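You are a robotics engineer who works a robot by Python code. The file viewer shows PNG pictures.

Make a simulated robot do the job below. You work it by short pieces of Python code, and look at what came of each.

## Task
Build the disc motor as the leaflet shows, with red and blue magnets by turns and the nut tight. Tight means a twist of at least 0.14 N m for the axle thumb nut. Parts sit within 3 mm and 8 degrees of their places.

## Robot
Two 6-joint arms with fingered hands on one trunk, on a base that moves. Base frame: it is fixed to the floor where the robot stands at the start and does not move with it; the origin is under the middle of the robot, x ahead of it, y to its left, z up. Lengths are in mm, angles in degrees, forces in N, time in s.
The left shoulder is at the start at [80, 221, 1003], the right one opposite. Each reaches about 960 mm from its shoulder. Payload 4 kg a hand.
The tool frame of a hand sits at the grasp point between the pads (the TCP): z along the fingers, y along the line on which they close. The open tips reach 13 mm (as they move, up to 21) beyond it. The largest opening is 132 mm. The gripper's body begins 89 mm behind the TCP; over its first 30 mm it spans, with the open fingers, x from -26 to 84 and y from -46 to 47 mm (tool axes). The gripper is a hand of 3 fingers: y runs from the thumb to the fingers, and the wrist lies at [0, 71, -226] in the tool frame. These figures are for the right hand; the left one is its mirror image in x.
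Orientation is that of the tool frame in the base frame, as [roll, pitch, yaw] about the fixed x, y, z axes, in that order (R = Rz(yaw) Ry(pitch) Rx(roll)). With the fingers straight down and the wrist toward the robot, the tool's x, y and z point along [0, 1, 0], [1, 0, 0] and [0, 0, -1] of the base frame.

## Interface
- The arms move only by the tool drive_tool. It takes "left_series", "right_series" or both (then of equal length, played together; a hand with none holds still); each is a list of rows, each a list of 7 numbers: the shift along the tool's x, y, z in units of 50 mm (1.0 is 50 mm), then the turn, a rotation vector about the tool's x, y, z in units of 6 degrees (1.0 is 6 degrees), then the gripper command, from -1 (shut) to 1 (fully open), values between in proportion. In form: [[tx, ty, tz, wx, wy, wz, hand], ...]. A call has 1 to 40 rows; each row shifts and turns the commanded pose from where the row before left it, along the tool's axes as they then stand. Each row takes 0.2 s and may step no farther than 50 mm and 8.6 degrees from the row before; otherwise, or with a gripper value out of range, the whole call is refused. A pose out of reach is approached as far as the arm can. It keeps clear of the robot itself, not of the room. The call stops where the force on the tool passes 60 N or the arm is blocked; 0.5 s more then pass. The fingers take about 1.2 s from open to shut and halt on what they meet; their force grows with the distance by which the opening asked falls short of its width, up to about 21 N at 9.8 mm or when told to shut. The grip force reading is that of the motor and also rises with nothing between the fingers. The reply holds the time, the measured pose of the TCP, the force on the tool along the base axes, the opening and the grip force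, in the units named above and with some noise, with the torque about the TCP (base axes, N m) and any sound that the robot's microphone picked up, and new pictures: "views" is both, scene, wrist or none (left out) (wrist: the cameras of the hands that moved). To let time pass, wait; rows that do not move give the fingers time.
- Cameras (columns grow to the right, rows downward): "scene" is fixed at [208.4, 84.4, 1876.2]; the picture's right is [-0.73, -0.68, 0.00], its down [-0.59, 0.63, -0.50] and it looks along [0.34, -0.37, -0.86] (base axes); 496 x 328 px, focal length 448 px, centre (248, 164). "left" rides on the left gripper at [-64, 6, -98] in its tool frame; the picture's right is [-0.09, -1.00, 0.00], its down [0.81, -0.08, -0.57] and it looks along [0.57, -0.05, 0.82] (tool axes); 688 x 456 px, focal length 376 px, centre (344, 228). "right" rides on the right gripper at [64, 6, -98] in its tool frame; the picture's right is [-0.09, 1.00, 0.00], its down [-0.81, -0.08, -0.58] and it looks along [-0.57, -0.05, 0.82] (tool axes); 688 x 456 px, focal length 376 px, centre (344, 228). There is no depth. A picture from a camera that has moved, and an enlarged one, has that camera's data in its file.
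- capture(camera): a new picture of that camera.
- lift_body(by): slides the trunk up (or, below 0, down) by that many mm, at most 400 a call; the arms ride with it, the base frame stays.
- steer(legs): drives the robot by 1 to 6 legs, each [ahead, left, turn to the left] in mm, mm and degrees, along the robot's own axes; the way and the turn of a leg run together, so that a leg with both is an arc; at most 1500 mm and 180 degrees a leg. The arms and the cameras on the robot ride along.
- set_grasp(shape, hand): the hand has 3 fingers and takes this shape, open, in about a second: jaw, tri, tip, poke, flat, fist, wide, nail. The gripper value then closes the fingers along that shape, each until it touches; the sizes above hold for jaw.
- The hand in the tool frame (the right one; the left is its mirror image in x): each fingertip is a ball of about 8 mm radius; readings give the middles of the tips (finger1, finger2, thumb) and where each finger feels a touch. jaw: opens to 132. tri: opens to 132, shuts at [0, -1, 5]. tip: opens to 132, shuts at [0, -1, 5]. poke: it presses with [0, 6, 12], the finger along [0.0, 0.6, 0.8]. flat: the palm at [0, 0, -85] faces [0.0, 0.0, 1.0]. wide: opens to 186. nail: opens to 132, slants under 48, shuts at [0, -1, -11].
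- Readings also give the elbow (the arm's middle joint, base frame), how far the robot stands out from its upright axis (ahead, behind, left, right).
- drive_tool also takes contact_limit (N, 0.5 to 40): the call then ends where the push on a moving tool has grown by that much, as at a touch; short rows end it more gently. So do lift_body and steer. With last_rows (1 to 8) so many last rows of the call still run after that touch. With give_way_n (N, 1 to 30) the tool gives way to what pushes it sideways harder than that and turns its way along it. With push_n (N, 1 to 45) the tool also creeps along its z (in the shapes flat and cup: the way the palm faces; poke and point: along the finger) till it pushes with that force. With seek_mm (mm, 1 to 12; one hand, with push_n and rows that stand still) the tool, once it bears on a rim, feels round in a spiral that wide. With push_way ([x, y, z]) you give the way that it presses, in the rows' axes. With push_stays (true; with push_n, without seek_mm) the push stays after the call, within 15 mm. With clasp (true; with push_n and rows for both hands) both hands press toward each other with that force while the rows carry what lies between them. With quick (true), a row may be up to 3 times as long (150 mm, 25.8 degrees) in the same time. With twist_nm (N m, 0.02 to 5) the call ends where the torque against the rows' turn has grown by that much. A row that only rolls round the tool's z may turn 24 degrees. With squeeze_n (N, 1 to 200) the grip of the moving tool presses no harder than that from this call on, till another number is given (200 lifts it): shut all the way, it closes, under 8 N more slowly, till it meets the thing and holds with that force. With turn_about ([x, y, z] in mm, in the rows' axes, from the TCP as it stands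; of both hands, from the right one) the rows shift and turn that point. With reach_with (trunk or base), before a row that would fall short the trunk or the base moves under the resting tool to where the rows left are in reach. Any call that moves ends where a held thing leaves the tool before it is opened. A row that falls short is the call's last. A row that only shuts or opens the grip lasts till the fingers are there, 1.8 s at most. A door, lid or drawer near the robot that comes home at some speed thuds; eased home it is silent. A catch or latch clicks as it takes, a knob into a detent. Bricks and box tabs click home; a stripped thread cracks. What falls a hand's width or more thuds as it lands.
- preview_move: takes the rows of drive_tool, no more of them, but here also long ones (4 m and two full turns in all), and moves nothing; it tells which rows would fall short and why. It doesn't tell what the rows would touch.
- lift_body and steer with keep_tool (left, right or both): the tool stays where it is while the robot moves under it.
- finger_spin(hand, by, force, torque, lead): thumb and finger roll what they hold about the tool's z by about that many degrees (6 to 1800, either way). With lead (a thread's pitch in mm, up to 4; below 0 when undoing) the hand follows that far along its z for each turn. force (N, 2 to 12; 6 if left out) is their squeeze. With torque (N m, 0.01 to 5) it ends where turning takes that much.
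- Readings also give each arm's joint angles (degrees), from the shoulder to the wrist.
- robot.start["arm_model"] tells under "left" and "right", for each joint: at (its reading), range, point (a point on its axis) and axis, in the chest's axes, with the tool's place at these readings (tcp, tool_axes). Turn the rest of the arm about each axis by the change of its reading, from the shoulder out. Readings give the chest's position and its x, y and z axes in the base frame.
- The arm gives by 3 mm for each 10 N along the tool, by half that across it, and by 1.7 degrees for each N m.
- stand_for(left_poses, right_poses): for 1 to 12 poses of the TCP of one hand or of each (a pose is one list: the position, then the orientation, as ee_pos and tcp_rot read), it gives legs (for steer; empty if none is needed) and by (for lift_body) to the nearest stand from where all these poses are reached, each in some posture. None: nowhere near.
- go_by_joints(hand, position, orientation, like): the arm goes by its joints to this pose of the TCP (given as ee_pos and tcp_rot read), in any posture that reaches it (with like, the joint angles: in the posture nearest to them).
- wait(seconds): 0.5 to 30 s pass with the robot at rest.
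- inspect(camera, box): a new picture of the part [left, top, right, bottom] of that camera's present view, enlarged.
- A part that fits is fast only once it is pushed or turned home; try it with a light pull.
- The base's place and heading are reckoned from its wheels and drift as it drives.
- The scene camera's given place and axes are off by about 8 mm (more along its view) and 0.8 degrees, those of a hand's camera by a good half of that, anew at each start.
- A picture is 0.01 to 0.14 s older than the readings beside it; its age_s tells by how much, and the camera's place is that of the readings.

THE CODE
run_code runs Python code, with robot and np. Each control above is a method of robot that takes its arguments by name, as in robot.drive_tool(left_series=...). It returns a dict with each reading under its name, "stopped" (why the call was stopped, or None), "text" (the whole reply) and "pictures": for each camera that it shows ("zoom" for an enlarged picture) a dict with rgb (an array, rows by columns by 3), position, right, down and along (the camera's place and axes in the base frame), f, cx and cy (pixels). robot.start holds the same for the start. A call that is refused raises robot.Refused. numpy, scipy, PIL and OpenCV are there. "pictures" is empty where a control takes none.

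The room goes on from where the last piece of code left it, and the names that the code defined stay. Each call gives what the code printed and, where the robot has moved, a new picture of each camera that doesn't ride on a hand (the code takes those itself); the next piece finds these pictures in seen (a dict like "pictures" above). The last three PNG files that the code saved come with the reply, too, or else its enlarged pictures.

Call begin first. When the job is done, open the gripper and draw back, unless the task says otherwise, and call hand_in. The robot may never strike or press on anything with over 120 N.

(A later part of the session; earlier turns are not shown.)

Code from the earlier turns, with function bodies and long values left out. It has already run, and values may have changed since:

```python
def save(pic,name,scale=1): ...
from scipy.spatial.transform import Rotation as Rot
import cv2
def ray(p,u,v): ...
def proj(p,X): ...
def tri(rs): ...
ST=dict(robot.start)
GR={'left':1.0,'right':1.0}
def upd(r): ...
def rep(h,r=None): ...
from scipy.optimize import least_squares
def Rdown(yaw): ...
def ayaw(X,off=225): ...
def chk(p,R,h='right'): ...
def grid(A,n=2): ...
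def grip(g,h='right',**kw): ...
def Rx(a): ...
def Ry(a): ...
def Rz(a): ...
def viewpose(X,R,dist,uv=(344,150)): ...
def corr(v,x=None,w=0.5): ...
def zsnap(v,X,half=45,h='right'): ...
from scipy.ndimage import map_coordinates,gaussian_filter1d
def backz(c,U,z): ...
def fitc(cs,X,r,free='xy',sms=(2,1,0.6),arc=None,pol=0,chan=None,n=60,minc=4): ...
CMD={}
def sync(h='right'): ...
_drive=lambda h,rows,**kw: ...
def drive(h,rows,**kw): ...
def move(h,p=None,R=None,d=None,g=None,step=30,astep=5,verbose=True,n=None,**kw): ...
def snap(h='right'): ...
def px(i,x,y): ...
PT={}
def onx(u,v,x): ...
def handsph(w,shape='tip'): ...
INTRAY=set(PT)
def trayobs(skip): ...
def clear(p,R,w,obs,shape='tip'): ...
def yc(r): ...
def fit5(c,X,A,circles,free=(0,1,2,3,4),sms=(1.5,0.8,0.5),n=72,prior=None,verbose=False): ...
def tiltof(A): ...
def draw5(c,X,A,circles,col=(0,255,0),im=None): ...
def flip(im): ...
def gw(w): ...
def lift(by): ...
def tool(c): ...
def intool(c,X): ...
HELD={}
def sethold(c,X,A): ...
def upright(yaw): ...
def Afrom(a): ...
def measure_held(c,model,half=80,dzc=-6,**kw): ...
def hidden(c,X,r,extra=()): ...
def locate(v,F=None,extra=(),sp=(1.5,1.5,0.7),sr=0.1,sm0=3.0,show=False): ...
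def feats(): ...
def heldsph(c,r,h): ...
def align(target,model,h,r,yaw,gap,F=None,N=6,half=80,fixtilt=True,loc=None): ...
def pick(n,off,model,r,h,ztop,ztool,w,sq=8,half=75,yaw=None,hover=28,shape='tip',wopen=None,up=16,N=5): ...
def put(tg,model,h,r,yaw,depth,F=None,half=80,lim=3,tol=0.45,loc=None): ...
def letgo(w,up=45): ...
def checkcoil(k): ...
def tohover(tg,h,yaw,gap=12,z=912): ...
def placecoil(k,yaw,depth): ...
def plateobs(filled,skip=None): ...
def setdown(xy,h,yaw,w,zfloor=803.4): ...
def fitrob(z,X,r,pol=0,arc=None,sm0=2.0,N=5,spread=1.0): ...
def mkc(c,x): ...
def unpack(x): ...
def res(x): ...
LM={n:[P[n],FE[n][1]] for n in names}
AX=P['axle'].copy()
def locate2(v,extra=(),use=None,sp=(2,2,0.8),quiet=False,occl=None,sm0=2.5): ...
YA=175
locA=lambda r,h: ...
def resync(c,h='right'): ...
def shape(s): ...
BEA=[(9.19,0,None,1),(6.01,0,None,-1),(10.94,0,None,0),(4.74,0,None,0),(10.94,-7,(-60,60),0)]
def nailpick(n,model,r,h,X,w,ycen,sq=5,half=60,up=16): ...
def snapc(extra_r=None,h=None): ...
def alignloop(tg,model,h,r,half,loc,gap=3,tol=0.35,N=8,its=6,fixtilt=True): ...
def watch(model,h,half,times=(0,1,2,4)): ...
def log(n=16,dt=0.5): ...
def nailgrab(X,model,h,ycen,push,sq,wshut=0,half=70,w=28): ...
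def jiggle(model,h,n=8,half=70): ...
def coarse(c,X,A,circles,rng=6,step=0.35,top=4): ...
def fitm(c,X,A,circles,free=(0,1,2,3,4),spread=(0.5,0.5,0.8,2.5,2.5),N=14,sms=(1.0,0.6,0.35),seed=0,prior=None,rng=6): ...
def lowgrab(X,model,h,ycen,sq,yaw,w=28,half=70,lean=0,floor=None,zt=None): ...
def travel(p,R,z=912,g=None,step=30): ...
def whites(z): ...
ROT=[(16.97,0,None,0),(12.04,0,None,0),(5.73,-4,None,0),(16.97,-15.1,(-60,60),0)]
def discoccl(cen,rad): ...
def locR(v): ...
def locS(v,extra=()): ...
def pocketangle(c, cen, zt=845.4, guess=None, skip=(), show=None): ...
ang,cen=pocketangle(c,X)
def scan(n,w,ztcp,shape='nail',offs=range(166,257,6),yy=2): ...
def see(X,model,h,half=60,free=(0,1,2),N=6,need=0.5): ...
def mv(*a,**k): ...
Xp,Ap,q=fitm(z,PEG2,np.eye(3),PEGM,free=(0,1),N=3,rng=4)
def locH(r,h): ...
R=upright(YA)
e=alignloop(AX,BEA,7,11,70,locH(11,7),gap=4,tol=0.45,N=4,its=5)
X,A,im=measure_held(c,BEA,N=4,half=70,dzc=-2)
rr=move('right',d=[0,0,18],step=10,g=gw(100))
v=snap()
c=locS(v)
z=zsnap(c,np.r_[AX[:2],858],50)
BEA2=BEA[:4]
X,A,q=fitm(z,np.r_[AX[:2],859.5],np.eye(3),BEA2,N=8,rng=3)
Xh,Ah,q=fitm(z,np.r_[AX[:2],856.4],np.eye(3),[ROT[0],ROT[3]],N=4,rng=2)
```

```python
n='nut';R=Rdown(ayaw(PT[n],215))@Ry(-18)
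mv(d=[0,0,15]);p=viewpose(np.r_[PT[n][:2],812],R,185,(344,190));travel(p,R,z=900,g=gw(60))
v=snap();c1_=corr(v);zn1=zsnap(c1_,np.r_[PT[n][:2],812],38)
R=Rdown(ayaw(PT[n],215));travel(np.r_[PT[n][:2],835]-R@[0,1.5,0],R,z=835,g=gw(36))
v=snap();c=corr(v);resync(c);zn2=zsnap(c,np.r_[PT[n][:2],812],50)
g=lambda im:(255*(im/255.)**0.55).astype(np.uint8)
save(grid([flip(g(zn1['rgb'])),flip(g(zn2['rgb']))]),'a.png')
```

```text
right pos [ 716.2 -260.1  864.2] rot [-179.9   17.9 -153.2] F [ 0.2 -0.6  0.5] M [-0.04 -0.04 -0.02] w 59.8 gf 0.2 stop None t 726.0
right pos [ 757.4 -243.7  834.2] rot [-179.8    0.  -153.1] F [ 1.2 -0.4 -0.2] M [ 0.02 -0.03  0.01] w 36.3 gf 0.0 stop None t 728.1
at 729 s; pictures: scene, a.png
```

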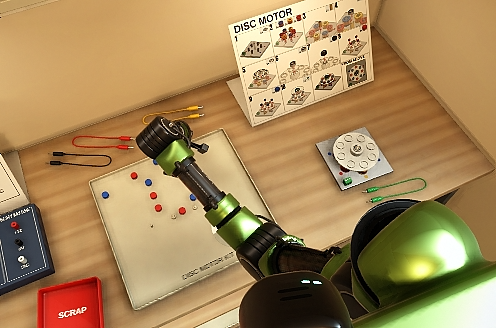

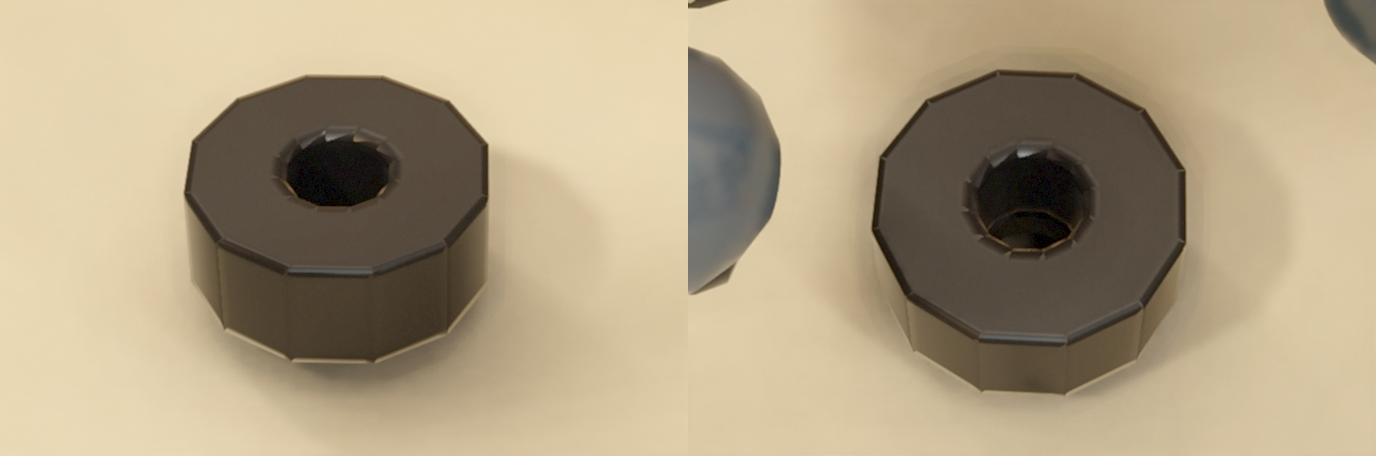

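```python
t1=[(305,76),(383,77),(448,100),(488,143),(488,196),(447,247),(372,274),(288,272),(220,241),(186,192),(191,139),(237,97)];b1=[(226,330),(292,359),(374,361),(447,332)]
t2=[(998,70),(1076,73),(1143,109),(1186,169),(1186,241),(1143,308),(1066,343),(980,340),(909,299),(872,231),(880,157),(929,100)];b2=[(915,350),(982,390),(1065,393),(1138,359)]
T3=np.array([tri([ray(zn1,688-a[0],456-a[1]),ray(zn2,688-(b[0]-688),456-b[1])])[0] for a,b in zip(t1+b1,t2+b2)])
cn=T3[:12].mean(0);print(cn,np.linalg.norm(T3[:,:2]-cn[:2],axis=1),T3[:,2]);print(np.degrees(np.arctan2(T3[:12,1]-cn[1],T3[:12,0]-cn[0]))%30)
def nutsegs(x,c,RN,HN):
    A=Rot.from_rotvec(np.radians([x[3],x[4],0])).as_matrix()@Rz(x[5]);a=np.radians(30*np.arange(13));Vv=np.stack([np.cos(a),np.sin(a),0*a],1)*RN
    o=A.T@(c['position']-x[:3]);S=[]
    for i in range(12):
        nrm=(Vv[i]+Vv[i+1])/2;f=(o-nrm)@nrm/np.linalg.norm(nrm)/np.linalg.norm(o)
        if f<0: S.append((i,0))
        elif f>0.12: S.append((i,-HN));S.append((i,0))
    return S
def nutpts(x,S,RN,ts):
    A=Rot.from_rotvec(np.radians([x[3],x[4],0])).as_matrix()@Rz(x[5]);P=[];Nn=[]
    for i,dz in S:
        a0,a1=np.radians([30*i,30*i+30]);v0=RN*np.array([np.cos(a0),np.sin(a0),0]);v1=RN*np.array([np.cos(a1),np.sin(a1),0]);n_=(v0+v1)/np.linalg.norm(v0+v1)
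        for t in ts: P.append(x[:3]+A@(v0+(v1-v0)*t+[0,0,dz]));Nn.append(A@n_)
    return np.array(P),np.array(Nn),A
def fitnut(c,X,tilt=(0,0),ph=None,free=(0,1,2,3,4,5),RN=None,HN=None,N=6,rng=4):
    RN=RN or NUT_R;HN=HN or NUT_H;im=(255*(c['rgb']/255.)**0.6).astype(np.float32);H,W=im.shape[:2];free=list(free);best=None;rs=np.random.RandomState(0)
    A0=Rot.from_rotvec(np.radians([tilt[0],tilt[1],0])).as_matrix();cc=dict(c);cc['rgb']=im
    starts=coarse(cc,np.array(X,float),A0,[(RN*0.975,0,None,0),(RN*0.975,-HN,(-60,60),0)],rng,top=2)
    cand=[np.r_[s,tilt,p] for s in starts for p in((0,10,20) if ph is None else(ph,))]
    for it in range(len(cand)+N):
        if it<len(cand): x=cand[it].copy()
        else:
            m=np.zeros(6);m[free]=1;x=best[1]+rs.randn(6)*[.3,.3,.5,1.5,1.5,1]*m
        for sm in(1.0,0.6,0.35):
            S=nutsegs(x,c,RN,HN);ts=(.15,.32,.5,.68,.85);P,Nn,A=nutpts(x,S,RN,ts);tt=np.linspace(-sm,sm,31)
            U=proj(c,P[:,None]+Nn[:,None]*tt[None,:,None])
            pr=np.stack([map_coordinates(im[...,k],[U[...,1]-.5,U[...,0]-.5],order=1,mode='nearest') for k in range(3)],-1)
            g_=np.linalg.norm(gaussian_filter1d(pr,1.5/sm*0.7,axis=1,order=1,mode='nearest'),axis=2);i=g_.argmax(1);ok=(i>0)&(i<30)&(g_.max(1)>0.6*sm)
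            Uo=U[np.arange(len(P)),i][ok]
            if ok.sum()<12: break
            D=np.array(c['along'])+np.outer((Uo[:,0]-c['cx'])/c['f'],c['right'])+np.outer((Uo[:,1]-c['cy'])/c['f'],c['down'])
            def res(y):
                xx=x.copy();xx[free]=y;P,Nn,A=nutpts(xx,S,RN,ts);P=P[ok];Nn=Nn[ok];o=c['position']
                Q=o+D*(((P-o)@A[:,2])/(D@A[:,2]))[:,None];return ((Q-P)*Nn).sum(1)
            s=least_squares(res,x[free],loss='cauchy',f_scale=max(.07,sm/7),max_nfev=25);x[free]=s.x
        else:
            sc=(abs(s.fun)<0.15).sum()
            if best is None or sc>best[0]: best=(sc,x.copy(),len(P))
    sc,x,n_=best;P,Nn,A=nutpts(x,nutsegs(x,c,RN,HN),RN,(0,.25,.5,.75));out=im.astype(np.uint8).copy()
    for q in proj(c,P)-.5: cv2.circle(out,tuple(int(round(a*16)) for a in q),20,(0,255,0),-1,cv2.LINE_AA,4)
    return x,A,(int(sc),n_),flip(out)
NUT_R=13.0;NUT_H=10.0
for RN,HN in((13,10),(13,9.5),(13,10.5)):
  o=[fitnut(z_,cn,RN=RN,HN=HN,N=2) for z_ in(zn1,zn2)]
  for k in o: print(RN,HN,k[0],k[2])
save(grid([k[3] for k in o]),'a.png')
```

```text
[ 754.61 -241.89  820.51] [12.55 12.69 12.44 12.61 12.46 12.38 12.21 12.45 12.69 12.56 12.53 12.25 12.29 12.12 11.91 12.29] [820.49 820.29 820.6  820.49 820.28 819.95 819.96 820.27 820.82 820.99 820.95 820.98 810.4  810.44 810.17 810.49]
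[3.98 3.96 3.88 4.34 5.06 4.49 3.67 3.47 5.06 5.53 4.7  4.34]
13 10 [ 759.77 -239.72  815.67    0.95   -0.7     3.93] (71, 85)
13 10 [ 757.03 -240.99  815.8     0.71   -1.95    3.36] (79, 85)
13 9.5 [ 757.83 -240.44  817.37    0.04   -0.43    3.43] (75, 85)
13 9.5 [ 756.9  -241.03  816.03    0.57   -1.6     3.45] (84, 85)
13 10.5 [ 760.47 -239.36  815.38   -0.24    0.68    3.41] (75, 85)
13 10.5 [ 757.13 -240.95  815.6     0.8    -2.26    3.25] (70, 85)
at 729 s; pictures: a.png
```

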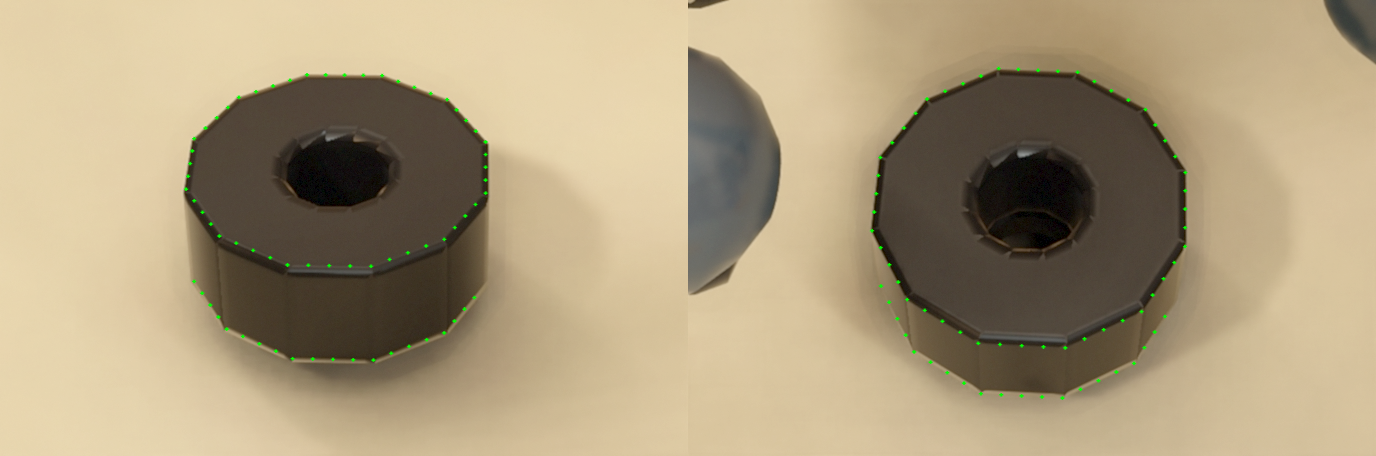

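```python
NV=[zn1,zn2];Xn=np.array([756.7,-241,816.5])
mv(d=[0,0,25],g=gw(100))
for off,ty,dist,uv in[(240,-22,190,(344,190)),(185,-15,190,(344,190)),(215,16,185,(344,150))]:
    R=Rdown(ayaw(Xn,off))@Ry(ty);p=viewpose(Xn,R,dist,uv);k=chk(p,R);print(p,k)
    if not k: continue
    mv(p,R);v=snap();NV.append(zsnap(corr(v),Xn-[0,0,4],38))
o=[fitnut(z_,Xn,RN=12.9,HN=9.5,N=2,free=(0,1,2,5),ph=3.5) for z_ in NV]
for k in o: print(k[0],k[2])
Xt_,e=tri([ray(z_,*proj(z_,k[0][:3])) for z_,k in zip(NV,o)]);print(Xt_,np.round(e,2))
print('scale',[round(np.linalg.norm(Xt_-z_['position'])/np.linalg.norm(k[0][:3]-z_['position']),4) for z_,k in zip(NV,o)])
save(grid([k[3] for k in o[1:]]),'a.png')
```

```text
[ 723.03 -280.31  868.54] ([8.0, 16.0, 103.0, 3.0, -75.0, -152.0], 'elbow z', 943, 'depth', 367)
[ 711.9  -236.36  874.45] ([-10.0, 20.0, 100.0, -42.0, -103.0, -98.0], 'elbow z', 953, 'depth', 377)
[ 766.5  -235.51  887.95] ([-12.0, 41.0, 68.0, -43.0, -99.0, -132.0], 'elbow z', 1033, 'depth', 477)
[ 756.73 -240.93  818.46    0.      0.      3.35] (74, 85)
[ 756.56 -241.16  817.      0.      0.      3.41] (73, 85)
[ 755.15 -242.68  817.95    0.      0.      3.46] (64, 85)
[ 756.4  -240.17  817.73    0.      0.      3.63] (72, 85)
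[ 756.99 -241.73  818.      0.      0.      3.56] (40, 40)
[ 757.03 -240.96  816.92] [1.01 0.4  0.78 0.7  0.75]
scale [np.float64(1.0065), np.float64(1.0024), np.float64(1.0135), np.float64(1.0056), np.float64(1.0057)]
at 738 s; pictures: scene, a.png
```

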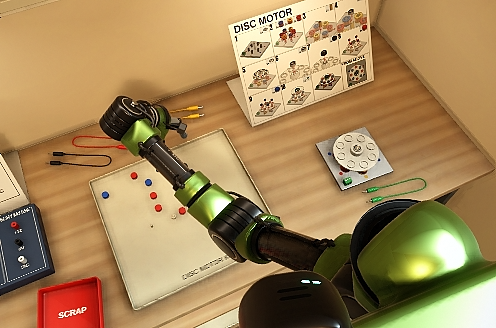

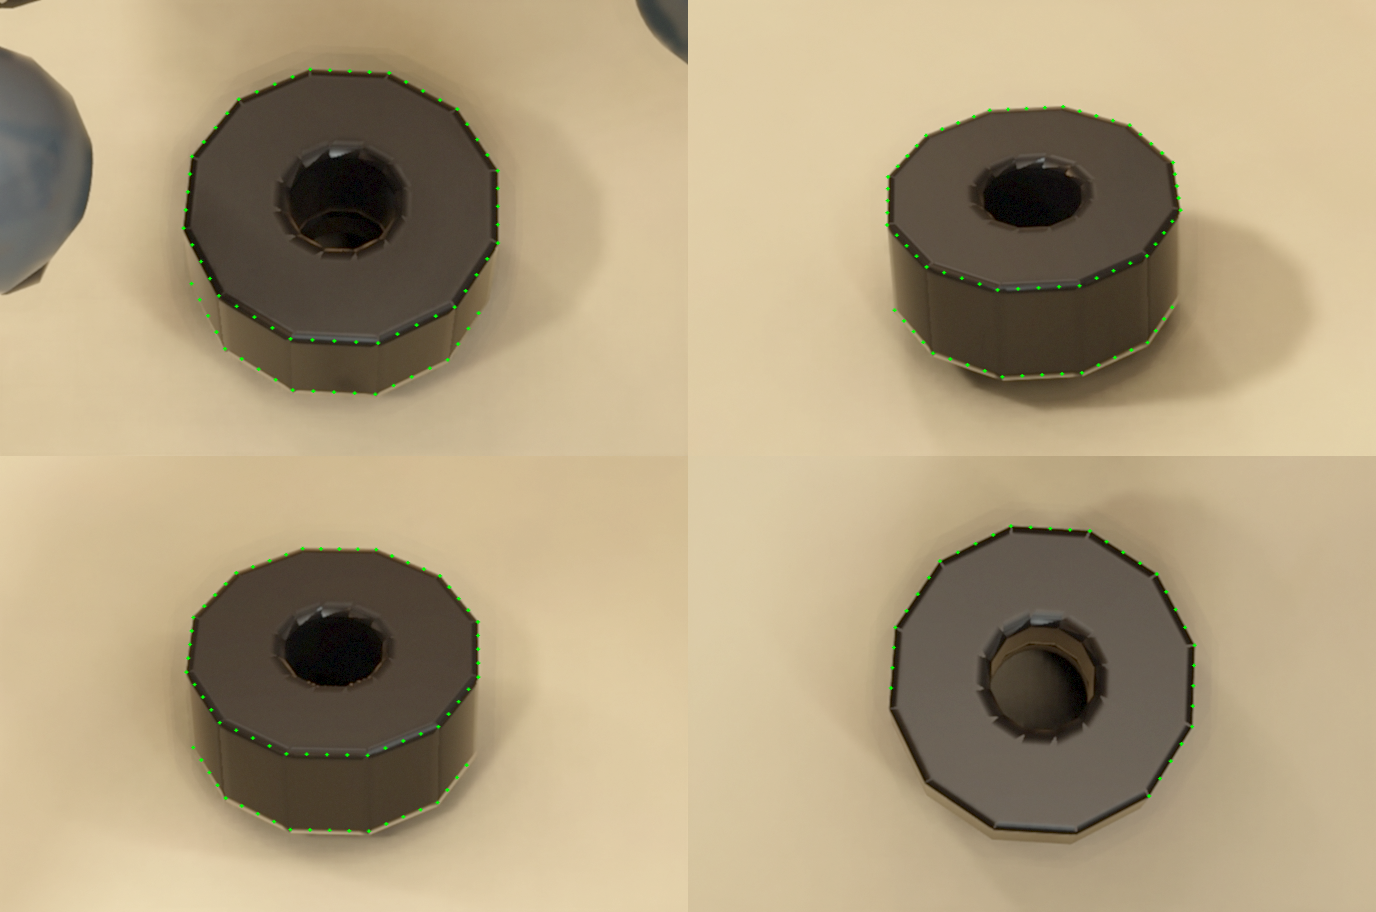

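```python
NUT_R=12.98;NUT_H=9.55;Xn=np.array([756.9,-241,817.0])
def seenut(X,c=None,half=62,free=(0,1,2,5),tilt=(0,0),ph=None,N=3,rng=4):
    c=c or corr(snap());z=zsnap(c,X-[0,0,4],half);x,A,q,im=fitnut(z,X,tilt,ph,free,N=N,rng=rng);print('nut',x,q,'in tool',intool(c,x[:3]));return c,x,A,im
R=Rdown(ayaw(Xn,215)-0)@Rx(-1)
travel(Xn-R@[0,1.6,6],R,z=860,g=gw(33))
c,x,A,im=seenut(Xn,ph=3.5);resync(c);pt,Rt=tool(c);d=Rt@(intool(c,x[:3])-[0,1.6,-15])
mv(d=d+[0,0,11],step=6)
c,x,A,im=seenut(Xn,ph=3.5,half=75);pt,Rt=tool(c);d=Rt@(intool(c,x[:3])-[0,1.6,-15])
mv(d=np.r_[0.8*d[:2],0]);mv(d=[0,0,d[2]+2.5],step=3,contact_limit=2.5)
r=move('right',d=[0,0,-4],step=0.7,contact_limit=2.0);print(r.get('right_touch'))
c,x,A,im=seenut(Xn,ph=3.5,half=80);t=intool(c,x[:3])
rr=grip(-1,squeeze_n=5);rep('right',rr);print(ST['right_fingertips'],rr.get('right_touch'))
rr=mv(d=[0,0,14],step=4);print(rr.get('right_touch'));INTRAY.discard('nut')
c=corr(snap());resync(c);pt,Rt=tool(c)
c,x,A,im2=seenut(pt+Rt@t,c,half=80,free=range(6),N=8);sethold(c,x[:3],A)
save(grid([im,im2]),'a.png')
```

```text
right pos [ 757.4 -242.5  824. ] rot [ 178.6    0.1 -153.2] F [-0.7 -0.9  0.4] M [ 0.01 -0.02  0.03] w 33.3 gf 0.1 stop None t 740.7
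nut [ 756.88 -240.71  816.94    0.      0.      3.43] (72, 85) in tool [-0.51  1.04  7.25]
nut [ 758.2  -240.73  816.75    0.      0.      3.47] (76, 85) in tool [ 0.11  1.66 -4.42]
right pos [ 758.8 -242.   802.4] rot [ 178.7    0.1 -153.3] F [-0.5 -0.3  1.9] M [ 0.01  0.02 -0.04] w 32.2 gf 0.0 stop stopped in row 6 (right hand): the force on the tool changed by as much as was asked; the commanded pose now lies on the row's line, as far along as the tool got t 745.5
[None, None, [0.5, -25.5, -0.9]]
nut [ 757.31 -240.22  816.51    0.      0.      3.45] (76, 85) in tool [  0.1    1.82 -13.44]
right pos [ 757.7 -241.5  803.2] rot [ 178.6    0.1 -153.2] F [ 0.4 -1.4 -0.1] M [-0.03  0.03  0.  ] w 19.4 gf 4.7 stop None t 747.3
[[11.8, 17.0, -10.8], [-11.6, 15.8, -11.5], [1.0, -17.9, -13.3]] [[7.8, 10.7, -11.0], [-8.5, 11.7, -11.3], [-0.6, -11.6, -11.2]]
[[8.2, 12.5, -11.1], [-7.5, 11.1, -10.9], [-1.6, -11.3, -12.0]]
nut [ 757.57 -239.57  829.81   -0.77   -0.26    5.33] (72, 85) in tool [ -0.08   2.42 -14.19]
held at [ -0.08   2.42 -14.19] tilt in tool [-0.2   2.21]
at 749 s; pictures: scene, a.png
```

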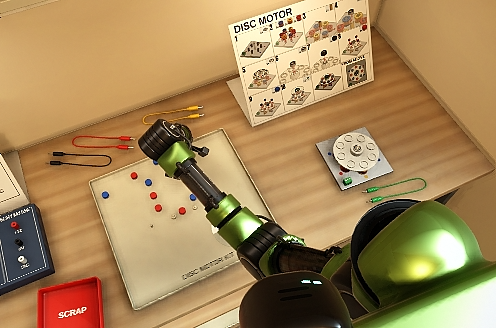

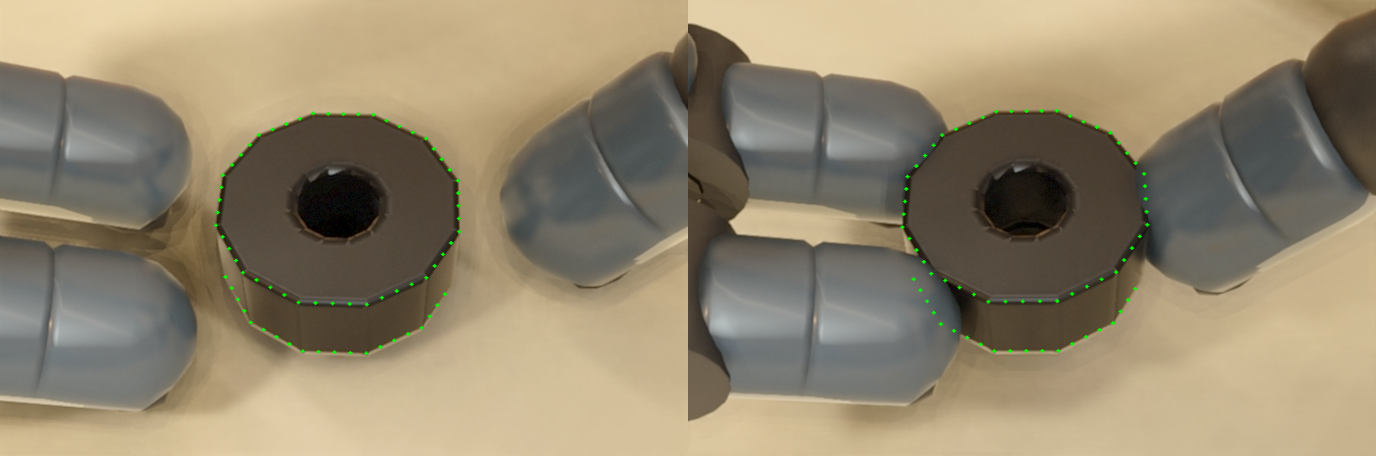

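```python
lift(80)
YN=188
R=upright(YN);travel(AX+[0,0,12.6+10]-R@HELD['X'],R,z=895,step=22)
def nutheld(c,N=6):
    pt,Rt=tool(c);a=Rt@HELD['a']
    c,x,A,im=seenut(pt+Rt@HELD['X'],c,half=80,free=range(6),tilt=np.degrees([-a[1],a[0]]),N=N,rng=2);sethold(c,x[:3],A);print('tilt',tiltof(A));return x,A,im
def alignnut(gap=3,its=5,tol=0.35):
    for it in range(its):
        c=locH(13,10)(snap());x,A,im=nutheld(c);B=x[:3]-A[:,2]*12.6;e=B-AX;print('e',e);resync(c) if it==0 else None
        if c['n']<2 or np.linalg.norm(e[:2])>7: save(grid([flip(c['rgb']),im]),'b.png');raise Exception('unsure')
        if (it>0 and np.linalg.norm(e[:2])<tol) or it==its-1: break
        pt,Rt=tool(c);p0,R0=CMD['right'];dR=Afrom(A[:,2]).T if it<2 else np.eye(3)
        d=AX+[0,0,gap]-(pt+dR@(B-pt))
        if it>0: d[:2]*=0.65
        mv(p0+d,dR@R0,step=5)
    save(grid([flip(c['rgb']),im]),'b.png');return c,e
c,e=alignnut()
```

```text
trunk [146.5, 72.7, 1370.9] None
right pos [ 431.9 -588.8  882.7] rot [ 177.9    0.2 -171.8] F [-0.7 -0.3  0.6] M [0.03 0.01 0.01] w 18.6 gf 5.2 stop None t 757.3
located by ['screw0', 'screw1', 'screw2', 'pock2', 'pock3', 'pock4', 'pock5', 'pock6'] dx [0.92 0.11 1.09 0.02 0.18 0.08] res px 0.32
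nut [ 432.18 -586.47  896.86    3.02    1.06   18.12] (67, 85) in tool [ -0.07   2.   -14.29]
held at [ -0.07   2.   -14.29] tilt in tool [-0.55 -0.94]
tilt [ 1.06 -3.01]
e [ 0.04  0.95 11.9 ]
located by ['screw0', 'screw1', 'screw2', 'pock2', 'pock3', 'pock4', 'pock5', 'pock6'] dx [ 0.    0.17 -0.2   0.01  0.19  0.08] res px 0.37
nut [ 431.43 -586.96  889.4    -4.17    1.62   17.05] (65, 85) in tool [  0.11   2.54 -14.87]
held at [  0.11   2.54 -14.87] tilt in tool [-2.68  2.85]
tilt [1.62 4.17]
e [-0.84 -1.11  4.46]
located by ['screw0', 'screw1', 'screw2', 'pock2', 'pock3', 'pock4', 'pock5', 'pock6'] dx [ 0.15 -0.73  0.49 -0.01  0.17  0.19] res px 0.32
nut [ 431.51 -587.29  887.35   -1.15   -1.09   16.23] (59, 85) in tool [ -0.16   2.58 -14.36]
held at [ -0.16   2.58 -14.36] tilt in tool [-2.03  4.05]
tilt [-1.09  1.15]
e [-0.16 -0.79  2.37]
located by ['screw0', 'screw1', 'screw2', 'pock2', 'pock3', 'pock4', 'pock5', 'pock6'] dx [ 0.08 -0.04 -0.08 -0.01  0.19  0.16] res px 0.32
nut [ 431.62 -586.45  888.02   -1.19   -1.19   15.78] (64, 85) in tool [ -0.03   2.64 -14.49]
held at [ -0.03   2.64 -14.49] tilt in tool [-1.92  4.1 ]
tilt [-1.19  1.19]
e [-0.03  0.05  3.05]
at 762 s; pictures: scene, b.png
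```

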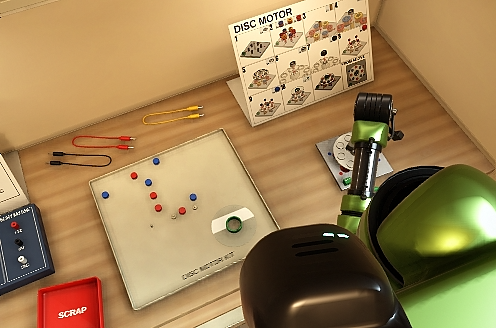

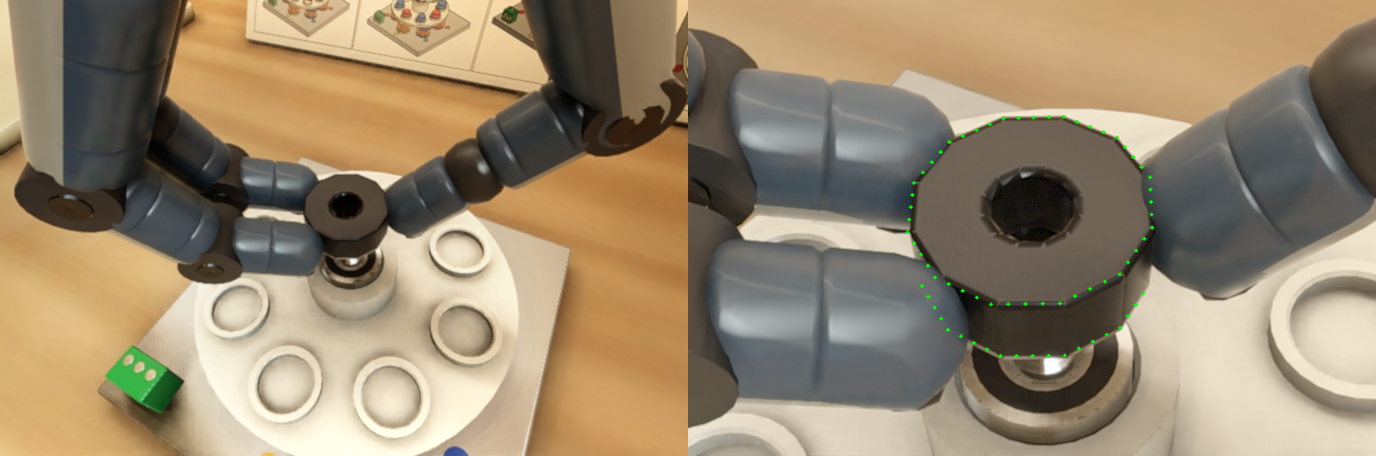

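```python
c=locH(13,10)(snap());x,A,im=nutheld(c,N=10)
pt,Rt=tool(c);p0,R0=CMD['right'];dR=Afrom(A[:,2]).T;B=x[:3]-A[:,2]*12.6
d=AX+[0,0,2]-(pt+dR@(B-pt));print(d,tiltof(A))
if np.linalg.norm(tiltof(A))>1.0: mv(p0+d,dR@R0,step=5)
r=move('right',d=[0,0,-12],step=0.8,contact_limit=2.2)
c=locH(13,10)(snap());x,A,im=nutheld(c,N=8);print(x[:3]-A[:,2]*12.6-AX,ST['right_ft_force'])
save(grid([flip(c['rgb']),im]),'a.png')
```

```text
located by ['screw0', 'screw1', 'screw2', 'pock2', 'pock3', 'pock4', 'pock5', 'pock6'] dx [ 0.05  0.02 -0.07 -0.01  0.18  0.16] res px 0.32
nut [ 431.45 -586.47  888.2    -0.92   -1.1    15.96] (60, 85) in tool [  0.1    2.68 -14.7 ]
held at [  0.1    2.68 -14.7 ] tilt in tool [-1.97  3.83]
tilt [-1.1   0.92]
[ 0.17 -0.06 -1.27] [-1.1   0.92]
right pos [ 433.1 -588.3  862.6] rot [ 176.1    2.1 -171.9] F [ 0.5 -0.3  2.2] M [ 0.01  0.02 -0.04] w 18.3 gf 4.9 stop stopped in row 13 (right hand): the force on the tool changed by as much as was asked; the commanded pose now lies on the row's line, as far along as the tool got t 765.8
located by ['screw0', 'screw1', 'screw2', 'pock3', 'pock4', 'pock5', 'pock6'] dx [ 0.2  -0.36  0.75  0.02  0.22 -0.06] res px 0.67
nut [ 432.53 -586.39  878.83   -2.11    1.47   16.48] (67, 85) in tool [ -0.42   2.94 -14.92]
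held at [ -0.42   2.94 -14.92] tilt in tool [-3.65  5.81]
tilt [1.47 2.11]
[ 0.3  -0.1  -6.13] [0.8, -0.4, 1.9]
at 766 s; pictures: scene, a.png
```

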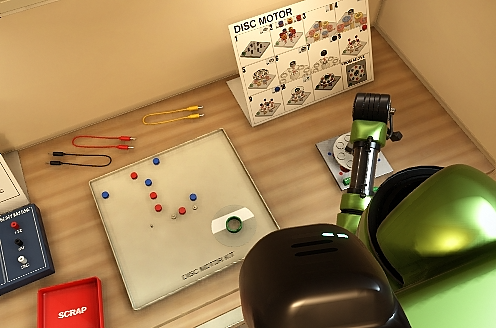

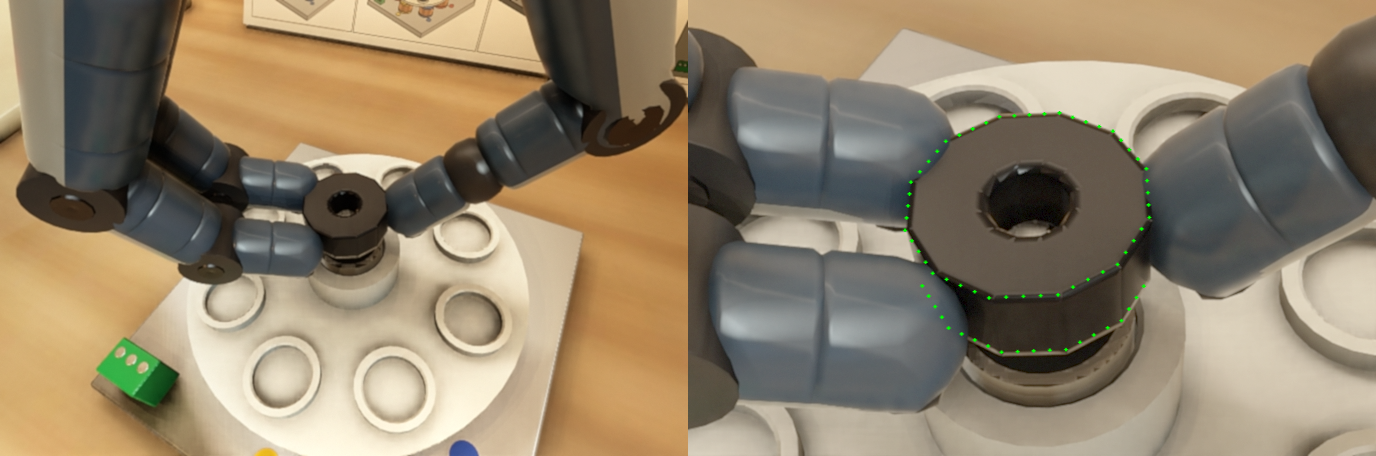

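```python
rr=grip(gw(34));rep('right',rr)
resync(c)
R=Rdown(170);Xn=np.r_[AX[:2],878.6]
mv(Xn-R@[0,2.0,-16.0],R,step=3,astep=3)
def locN(v): 
    c=corr(v);return locate2(v,extra=[np.r_[AX[:2],870,13],np.r_[AX[:2],876,13]],occl=discoccl(np.r_[AX[:2],840],62.5),use=('screw','dot','pock'))
c=locN(snap());c,x,A,im=seenut(Xn,c,half=75,free=range(6),N=8,rng=2);print(x[:3]-AX,tiltof(A))
save(grid([flip(c['rgb']),im]),'a.png')
```

```text
right pos [ 432.6 -588.2  861.4] rot [ 176.     2.1 -171.9] F [ 0.1 -0.1  1. ] M [ 0.   -0.02 -0.02] w 34.3 gf 0.1 stop None t 767.5
located by ['screw0', 'screw1', 'screw2', 'pock2', 'pock3', 'pock4', 'pock5'] dx [0.66 0.44 0.76 0.   0.37 0.03] res px 0.93
nut [ 432.57 -586.97  878.65    2.35    0.5    18.57] (73, 85) in tool [ -0.42   2.76 -15.68]
[ 0.66 -0.21  6.27] [ 0.5  -2.35]
at 770 s; pictures: scene, a.png
```

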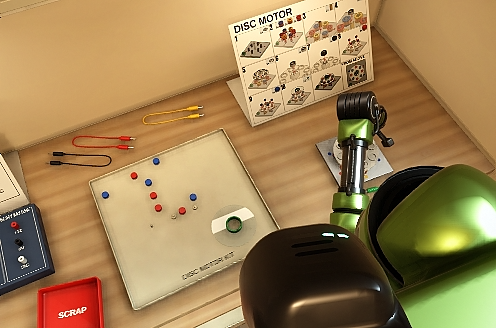

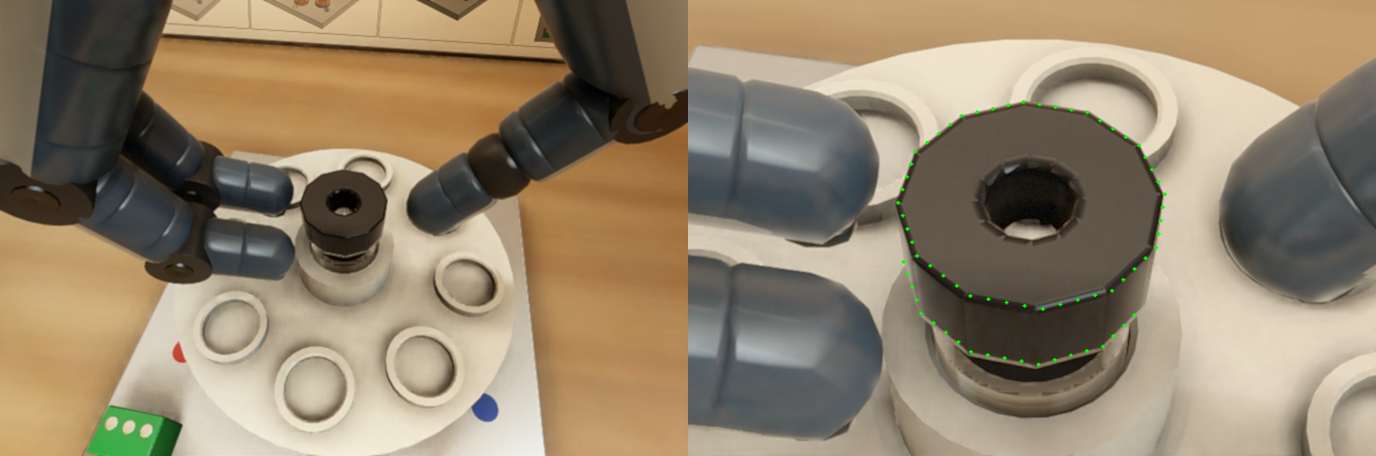

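```python
def locN(v): 
    c=corr(v);return locate2(v,extra=[np.r_[AX[:2],870,13],np.r_[AX[:2],876,13]],occl=discoccl(np.r_[AX[:2],840],62.5),use=('screw','dot'))
def spin(**kw):
    r=upd(robot.finger_spin(hand='right',**kw));sync('right');GR['right']=gw(ST['right_grip_width'])
    print([l for l in r['text'].split('\n') if not l.startswith(('left_','right_e','right_j','right_t','right_s','trunk','robot x','stands','chest'))]);rep('right',r);return r
def nutstate(zg,N=6):
    c=locN(snap());c,x,A,im=seenut(np.r_[AX[:2],zg],c,half=75,free=range(6),N=N,rng=2);print('nut top - axle top',x[:3]-AX,'tilt',tiltof(A))
    save(grid([flip(c['rgb']),im]),'a.png');return c,x
mv(d=[0,0.3,-0.5])
r=spin(by=360,force=5,torque=0.1,lead=1.25)
c,x=nutstate(877.5)
```

```text
['clock: 825.8', 'right_ft_force: [0.1, -0.3, 0.4]', 'right_mean force: [-0.06, 0.46, -0.04]', 'right_moment: [0.01, 0.06, 0.0]', 'right_grip_width: 28.0', 'right_finger_force: 0.1', 'right_fingertips: [[11.8, 22.2, -10.9], [-11.6, 21.9, -10.8], [0.0, -25.4, -12.0]]', 'stops so far: 2, the hardest at 62 N', 'fingers rolled: 360.0', 'strokes: 8']
right pos [ 433.1 -588.2  860.9] rot [179.6   0.9 140.3] F [ 0.1 -0.3  0.4] M [0.01 0.06 0.  ] w 28.0 gf 0.1 stop None t 825.8
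located by ['dot2'] dx [-1.09 -0.3  -0.05 -0.    0.01  0.  ] res px 0.0
nut [ 431.32 -586.4   878.86   -0.35   -0.42   13.54] (64, 70) in tool [  1.11   2.07 -18.58]
nut top - axle top [-0.59  0.36  6.48] tilt [-0.42  0.35]
at 826 s; pictures: scene, a.png
```

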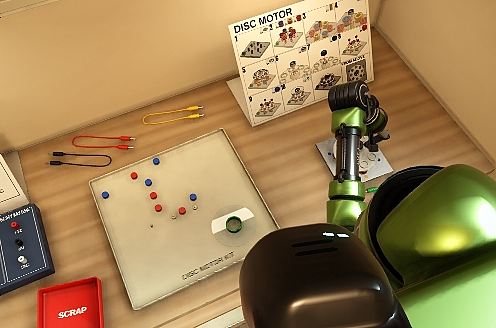

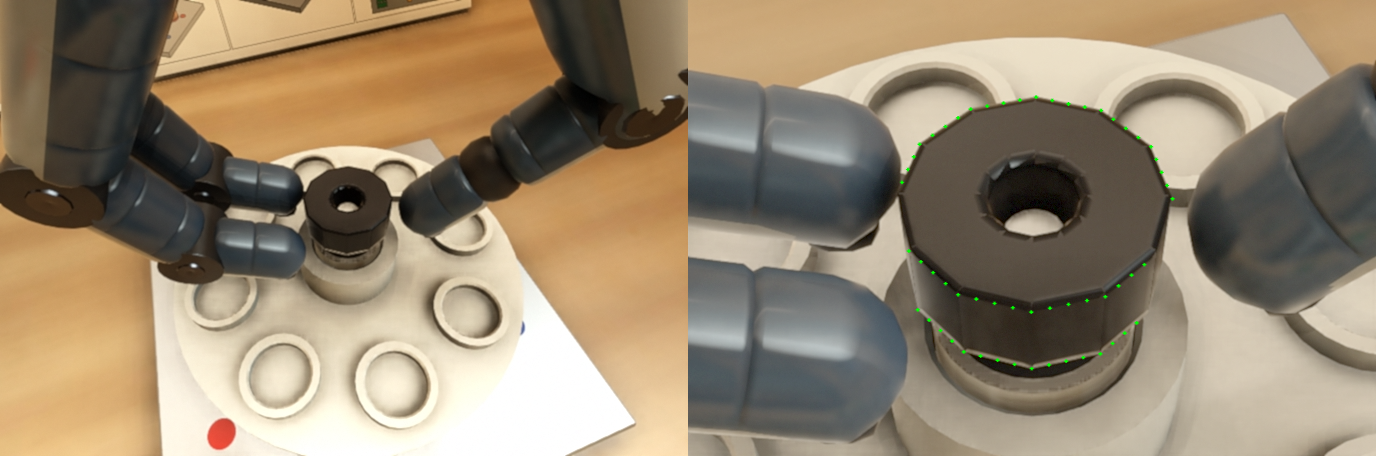

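```python
RST={'ang':ang,'cen':np.array(cen),'z':845.45}
def pockpos(k,ang=None,cen=None,z=None):
    a=np.radians((RST['ang'] if ang is None else ang)+45*k);cen=RST['cen'] if cen is None else cen
    return np.r_[cen+45*np.array([np.cos(a),np.sin(a)]),RST['z'] if z is None else z]
MAGS={}
def locP(v,extra=(),quiet=False,update=True):
    """camera pose from screws, dots and the rotor's pockets; the rotor's angle and centre are fitted too"""
    c=corr(v) if 'Rc' in v else v;ob=[];oc=discoccl(np.r_[AX[:2],840],62.5)
    ex=list(extra)+[np.r_[AX[:2],849,17],np.r_[AX[:2],866,13]]
    items=[(nm,X,r,None) for nm,(X,r) in LM.items() if nm.startswith(('screw','dot')) and not oc(c,X,r)]+[('pock%d'%k,pockpos(k),11.98,k) for k in range(8)]
    for nm,X,r,k in items:
        u=proj(c,X);hw=376*(r+4)/np.linalg.norm(X-c['position'])
        if not(hw*.5<u[0]<688-hw*.5 and hw*.5<u[1]<456-hw*.5) or hidden(c,X,r,ex)>0.3: continue
        z=zsnap(c,X,max(38,int(hw)))
        if k is None: f,e,frac=fitrob(z,X,r,sm0=2.5)
        else:
            X0=coarse(z,X,np.eye(3),[(11.98,0,None,0),(9.85,0,None,0),(11.98,-4,(-60,60),0)] if k not in MAGS else [(11.98,0,(-120,120),0),(11.98,-4,(-60,60),0)],rng=3,top=1)[0]
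            f,e,frac=fitrob(z,X0,r,sm0=0.7,N=2,spread=0.3,arc=(-120,120) if k in MAGS else None)
        if frac>0.66: ob.append((nm,X,proj(c,f[:3]),k))
    if len(ob)<2: c=dict(c);c['n']=len(ob);print('too few landmarks');return c
    def rs(x):
        cc=mkc(c,x[:6]);return np.concatenate([proj(cc,X if k is None else pockpos(k,RST['ang']+x[6],RST['cen']+x[7:9],RST['z']+x[9]))-u for nm,X,u,k in ob])
    s=least_squares(lambda x:np.r_[rs(x)/0.1,x[:3]/np.array([2,2,0.8]),x[3:6]/0.1,x[6]/3,x[7:9]/0.2,x[9]/0.05],np.zeros(10),loss='soft_l1')
    o=mkc(c,s.x[:6]);o['n']=len(ob);o['dx']=s.x
    if update and sum(k[3] is not None for k in ob)>=2: RST['ang']+=s.x[6];RST['cen']=RST['cen']+s.x[7:9]
    if not quiet: print('located by',' '.join(b[0] for b in ob),'dx',s.x[:6],'rotor',round(RST['ang'],2),RST['cen']-AX[:2],'res px',np.round(np.abs(rs(s.x)).max(),2))
    return o
def nutstate(zg,N=6):
    c=locP(snap(),extra=[np.r_[AX[:2],874,13]]);c,x,A,im=seenut(np.r_[AX[:2],zg],c,half=75,free=range(6),N=N,rng=2)
    o,d=ray(c,*proj(c,x[:3]));tt=((AX[:2]-o[:2])@d[:2])/(d[:2]@d[:2])
    print('nut top - axle top',x[:3]-AX,'on the axis',round(o[2]+tt*d[2]-AX[2],2),'tilt',tiltof(A))
    save(grid([flip(c['rgb']),im]),'a.png');return c,x
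c,x=nutstate(877.5)
```

```text
located by dot2 pock2 pock3 pock4 dx [-0.87 -0.27 -0.47 -0.01  0.03  0.04] rotor 18.11 [ 0.34 -0.17] res px 0.95
nut [ 431.53 -586.33  878.4    -0.35   -0.38   13.56] (63, 70) in tool [  1.13   2.07 -18.57]
nut top - axle top [-0.38  0.42  6.03] on the axis 5.35 tilt [-0.38  0.35]
at 827 s; pictures: scene, a.png
```

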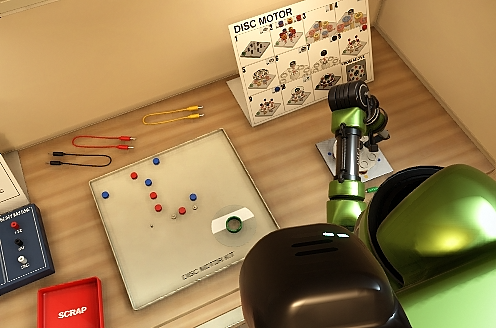

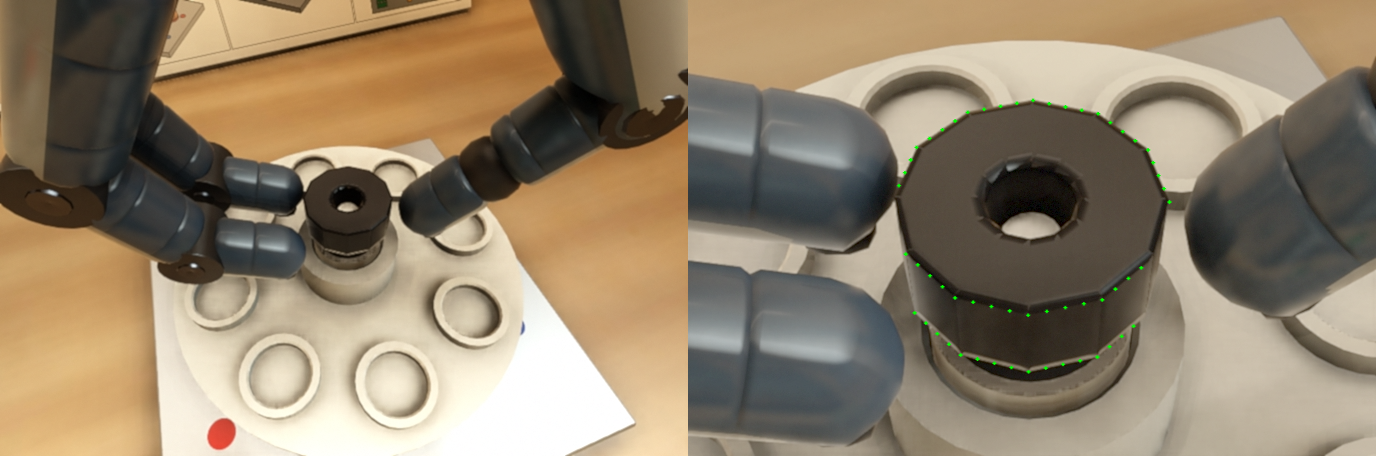

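```python
def centre_on_nut(c,x,yaw=170,zt=-15.8):
    resync(c);R=Rdown(yaw);grip(gw(33))
    Xn=np.r_[AX[:2],x[2]];mv(Xn-R@[0,2.2,zt],R,step=3,astep=4)
    c,x=nutstate(x[2],N=4);resync(c);pt,Rt=tool(c)
    d=Rt@(intool(c,np.r_[AX[:2],x[2]])-[0,2.2,zt]);print('residual',d)
    if np.linalg.norm(d)>0.5: mv(d=0.7*d)
    return c,x
c,x=centre_on_nut(c,x)
r=spin(by=720,force=5,torque=0.1,lead=1.25)
c,x=nutstate(x[2]-2)
```

```text
located by screw0 screw1 screw2 pock2 pock3 pock4 pock5 dx [-0.28  0.1   0.39 -0.02 -0.01  0.02] rotor 18.06 [ 0.28 -0.12] res px 0.33
nut [ 432.01 -587.02  877.91    2.49    0.25   14.59] (67, 70) in tool [  0.33   1.61 -14.87]
nut top - axle top [ 0.1  -0.26  5.53] on the axis 5.75 tilt [ 0.25 -2.49]
residual [-0.53 -0.26 -0.93]
['clock: 893.3', 'right_ft_force: [0.4, 0.1, -0.4]', 'right_mean force: [-0.31, -0.02, -0.39]', 'right_moment: [0.0, 0.02, -0.01]', 'right_grip_width: 27.1', 'right_finger_force: 0.2', 'right_fingertips: [[12.4, 21.6, -10.1], [-11.8, 22.0, -10.6], [0.6, -23.4, -11.7]]', 'stops so far: 2, the hardest at 62 N', 'fingers rolled: 400.0', 'strokes: 9']
right pos [ 431.7 -588.1  858.8] rot [-179.3    0.7  130.5] F [ 0.4  0.1 -0.4] M [ 0.    0.02 -0.01] w 27.1 gf 0.2 stop None t 893.3
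located by pock1 pock2 pock3 pock4 dx [-0.35  0.29  0.46 -0.04  0.08 -0.  ] rotor 18.05 [ 0.28 -0.12] res px 0.07
nut [ 431.58 -586.29  876.97   -0.43   -0.43   27.66] (71, 75) in tool [  0.51   1.88 -18.08]
nut top - axle top [-0.33  0.46  4.59] on the axis 3.92 tilt [-0.43  0.43]
at 894 s; pictures: scene, a.png
```

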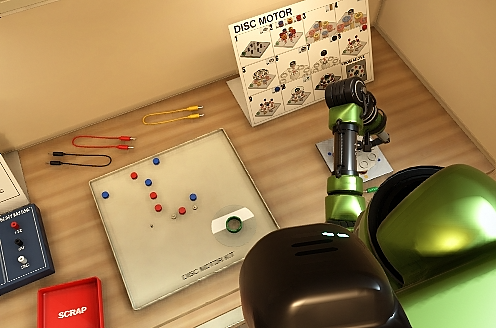

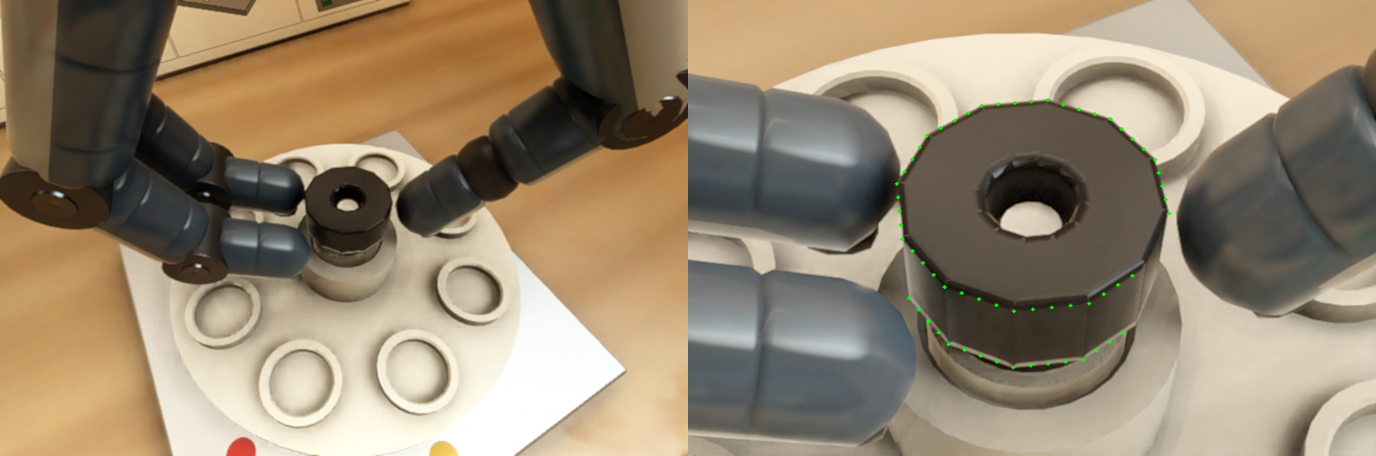

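```python
for i in range(2):
    c,x=centre_on_nut(c,x,zt=-14.8)
    r=spin(by=400,force=5,torque=0.1,lead=1.25)
    c,x=nutstate(x[2]-1.3)
    if r['stopped'] or r.get('fingers rolled',400)<390: break
```

```text
located by screw0 screw1 screw2 pock2 pock3 pock4 pock5 dx [-0.46  0.2   0.18  0.07 -0.01 -0.01] rotor 18.11 [ 0.31 -0.07] res px 0.2
nut [ 432.12 -586.9   876.62    2.34    0.79   -1.2 ] (73, 85) in tool [ -0.52   1.54 -13.49]
nut top - axle top [ 0.22 -0.14  4.24] on the axis 4.55 tilt [ 0.79 -2.34]
residual [ 0.18 -0.61 -1.31]
['clock: 961.5', 'right_ft_force: [0.2, 0.6, 0.5]', 'right_mean force: [0.23, 0.36, -0.29]', 'right_moment: [0.01, -0.04, -0.01]', 'right_grip_width: 27.0', 'right_finger_force: 0.1', 'right_fingertips: [[12.5, 22.1, -11.0], [-12.1, 21.2, -10.7], [0.2, -21.4, -12.2]]', 'stops so far: 2, the hardest at 62 N', 'fingers rolled: 400.0', 'strokes: 9']
right pos [ 432.8 -588.   858.8] rot [-179.9    1.1  130.5] F [0.2 0.6 0.5] M [ 0.01 -0.04 -0.01] w 27.0 gf 0.1 stop None t 961.5
located by pock1 pock2 pock3 pock4 dx [-1.45  0.81 -0.92 -0.03 -0.02 -0.  ] rotor 18.04 [ 0.33 -0.07] res px 0.28
nut [ 432.2  -586.95  875.02   -0.62    0.87   16.99] (68, 85) in tool [ -0.07   0.77 -16.37]
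nut top - axle top [ 0.29 -0.19  2.64] on the axis 3.02 tilt [0.87 0.62]
located by screw0 screw1 screw2 pock2 pock3 pock4 pock5 dx [-0.51 -0.29 -0.15 -0.04 -0.01  0.02] rotor 18.1 [ 0.3  -0.11] res px 0.31
nut [ 432.12 -586.76  875.48    0.98    1.83  -12.21] (72, 85) in tool [  0.2    2.51 -14.37]
nut top - axle top [0.21 0.   3.1 ] on the axis 3.36 tilt [ 1.83 -0.98]
residual [-0.35  0.34 -0.43]
['clock: 1037.8', 'right_ft_force: [0.3, 0.3, 0.1]', 'right_mean force: [0.48, 0.29, 0.44]', 'right_moment: [0.0, 0.0, 0.01]', 'right_grip_width: 27.5', 'right_finger_force: 0.0', 'right_fingertips: [[11.7, 21.9, -11.1], [-12.2, 21.7, -11.4], [0.1, -22.3, -11.3]]', 'stops so far: 2, the hardest at 62 N', 'fingers rolled: 387.0', 'strokes: 10', 'stopped: the twist at the wrist rose to the torque asked for']
right pos [ 431.1 -588.2  858.7] rot [-178.9    0.5  104.8] F [0.3 0.3 0.1] M [0.   0.   0.01] w 27.5 gf 0.0 stop the twist at the wrist rose to the torque asked for t 1037.8
located by pock1 pock2 pock3 pock4 dx [-0.99  0.51 -0.48 -0.04  0.01 -0.  ] rotor 18.07 [ 0.3  -0.11] res px 0.11
nut [ 431.84 -586.2   874.58   -0.56    0.03    5.94] (62, 70) in tool [  0.37   1.89 -16.44]
nut top - axle top [-0.06  0.56  2.2 ] on the axis 1.52 tilt [0.03 0.56]
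at 1038 s; pictures: scene, a.png
```

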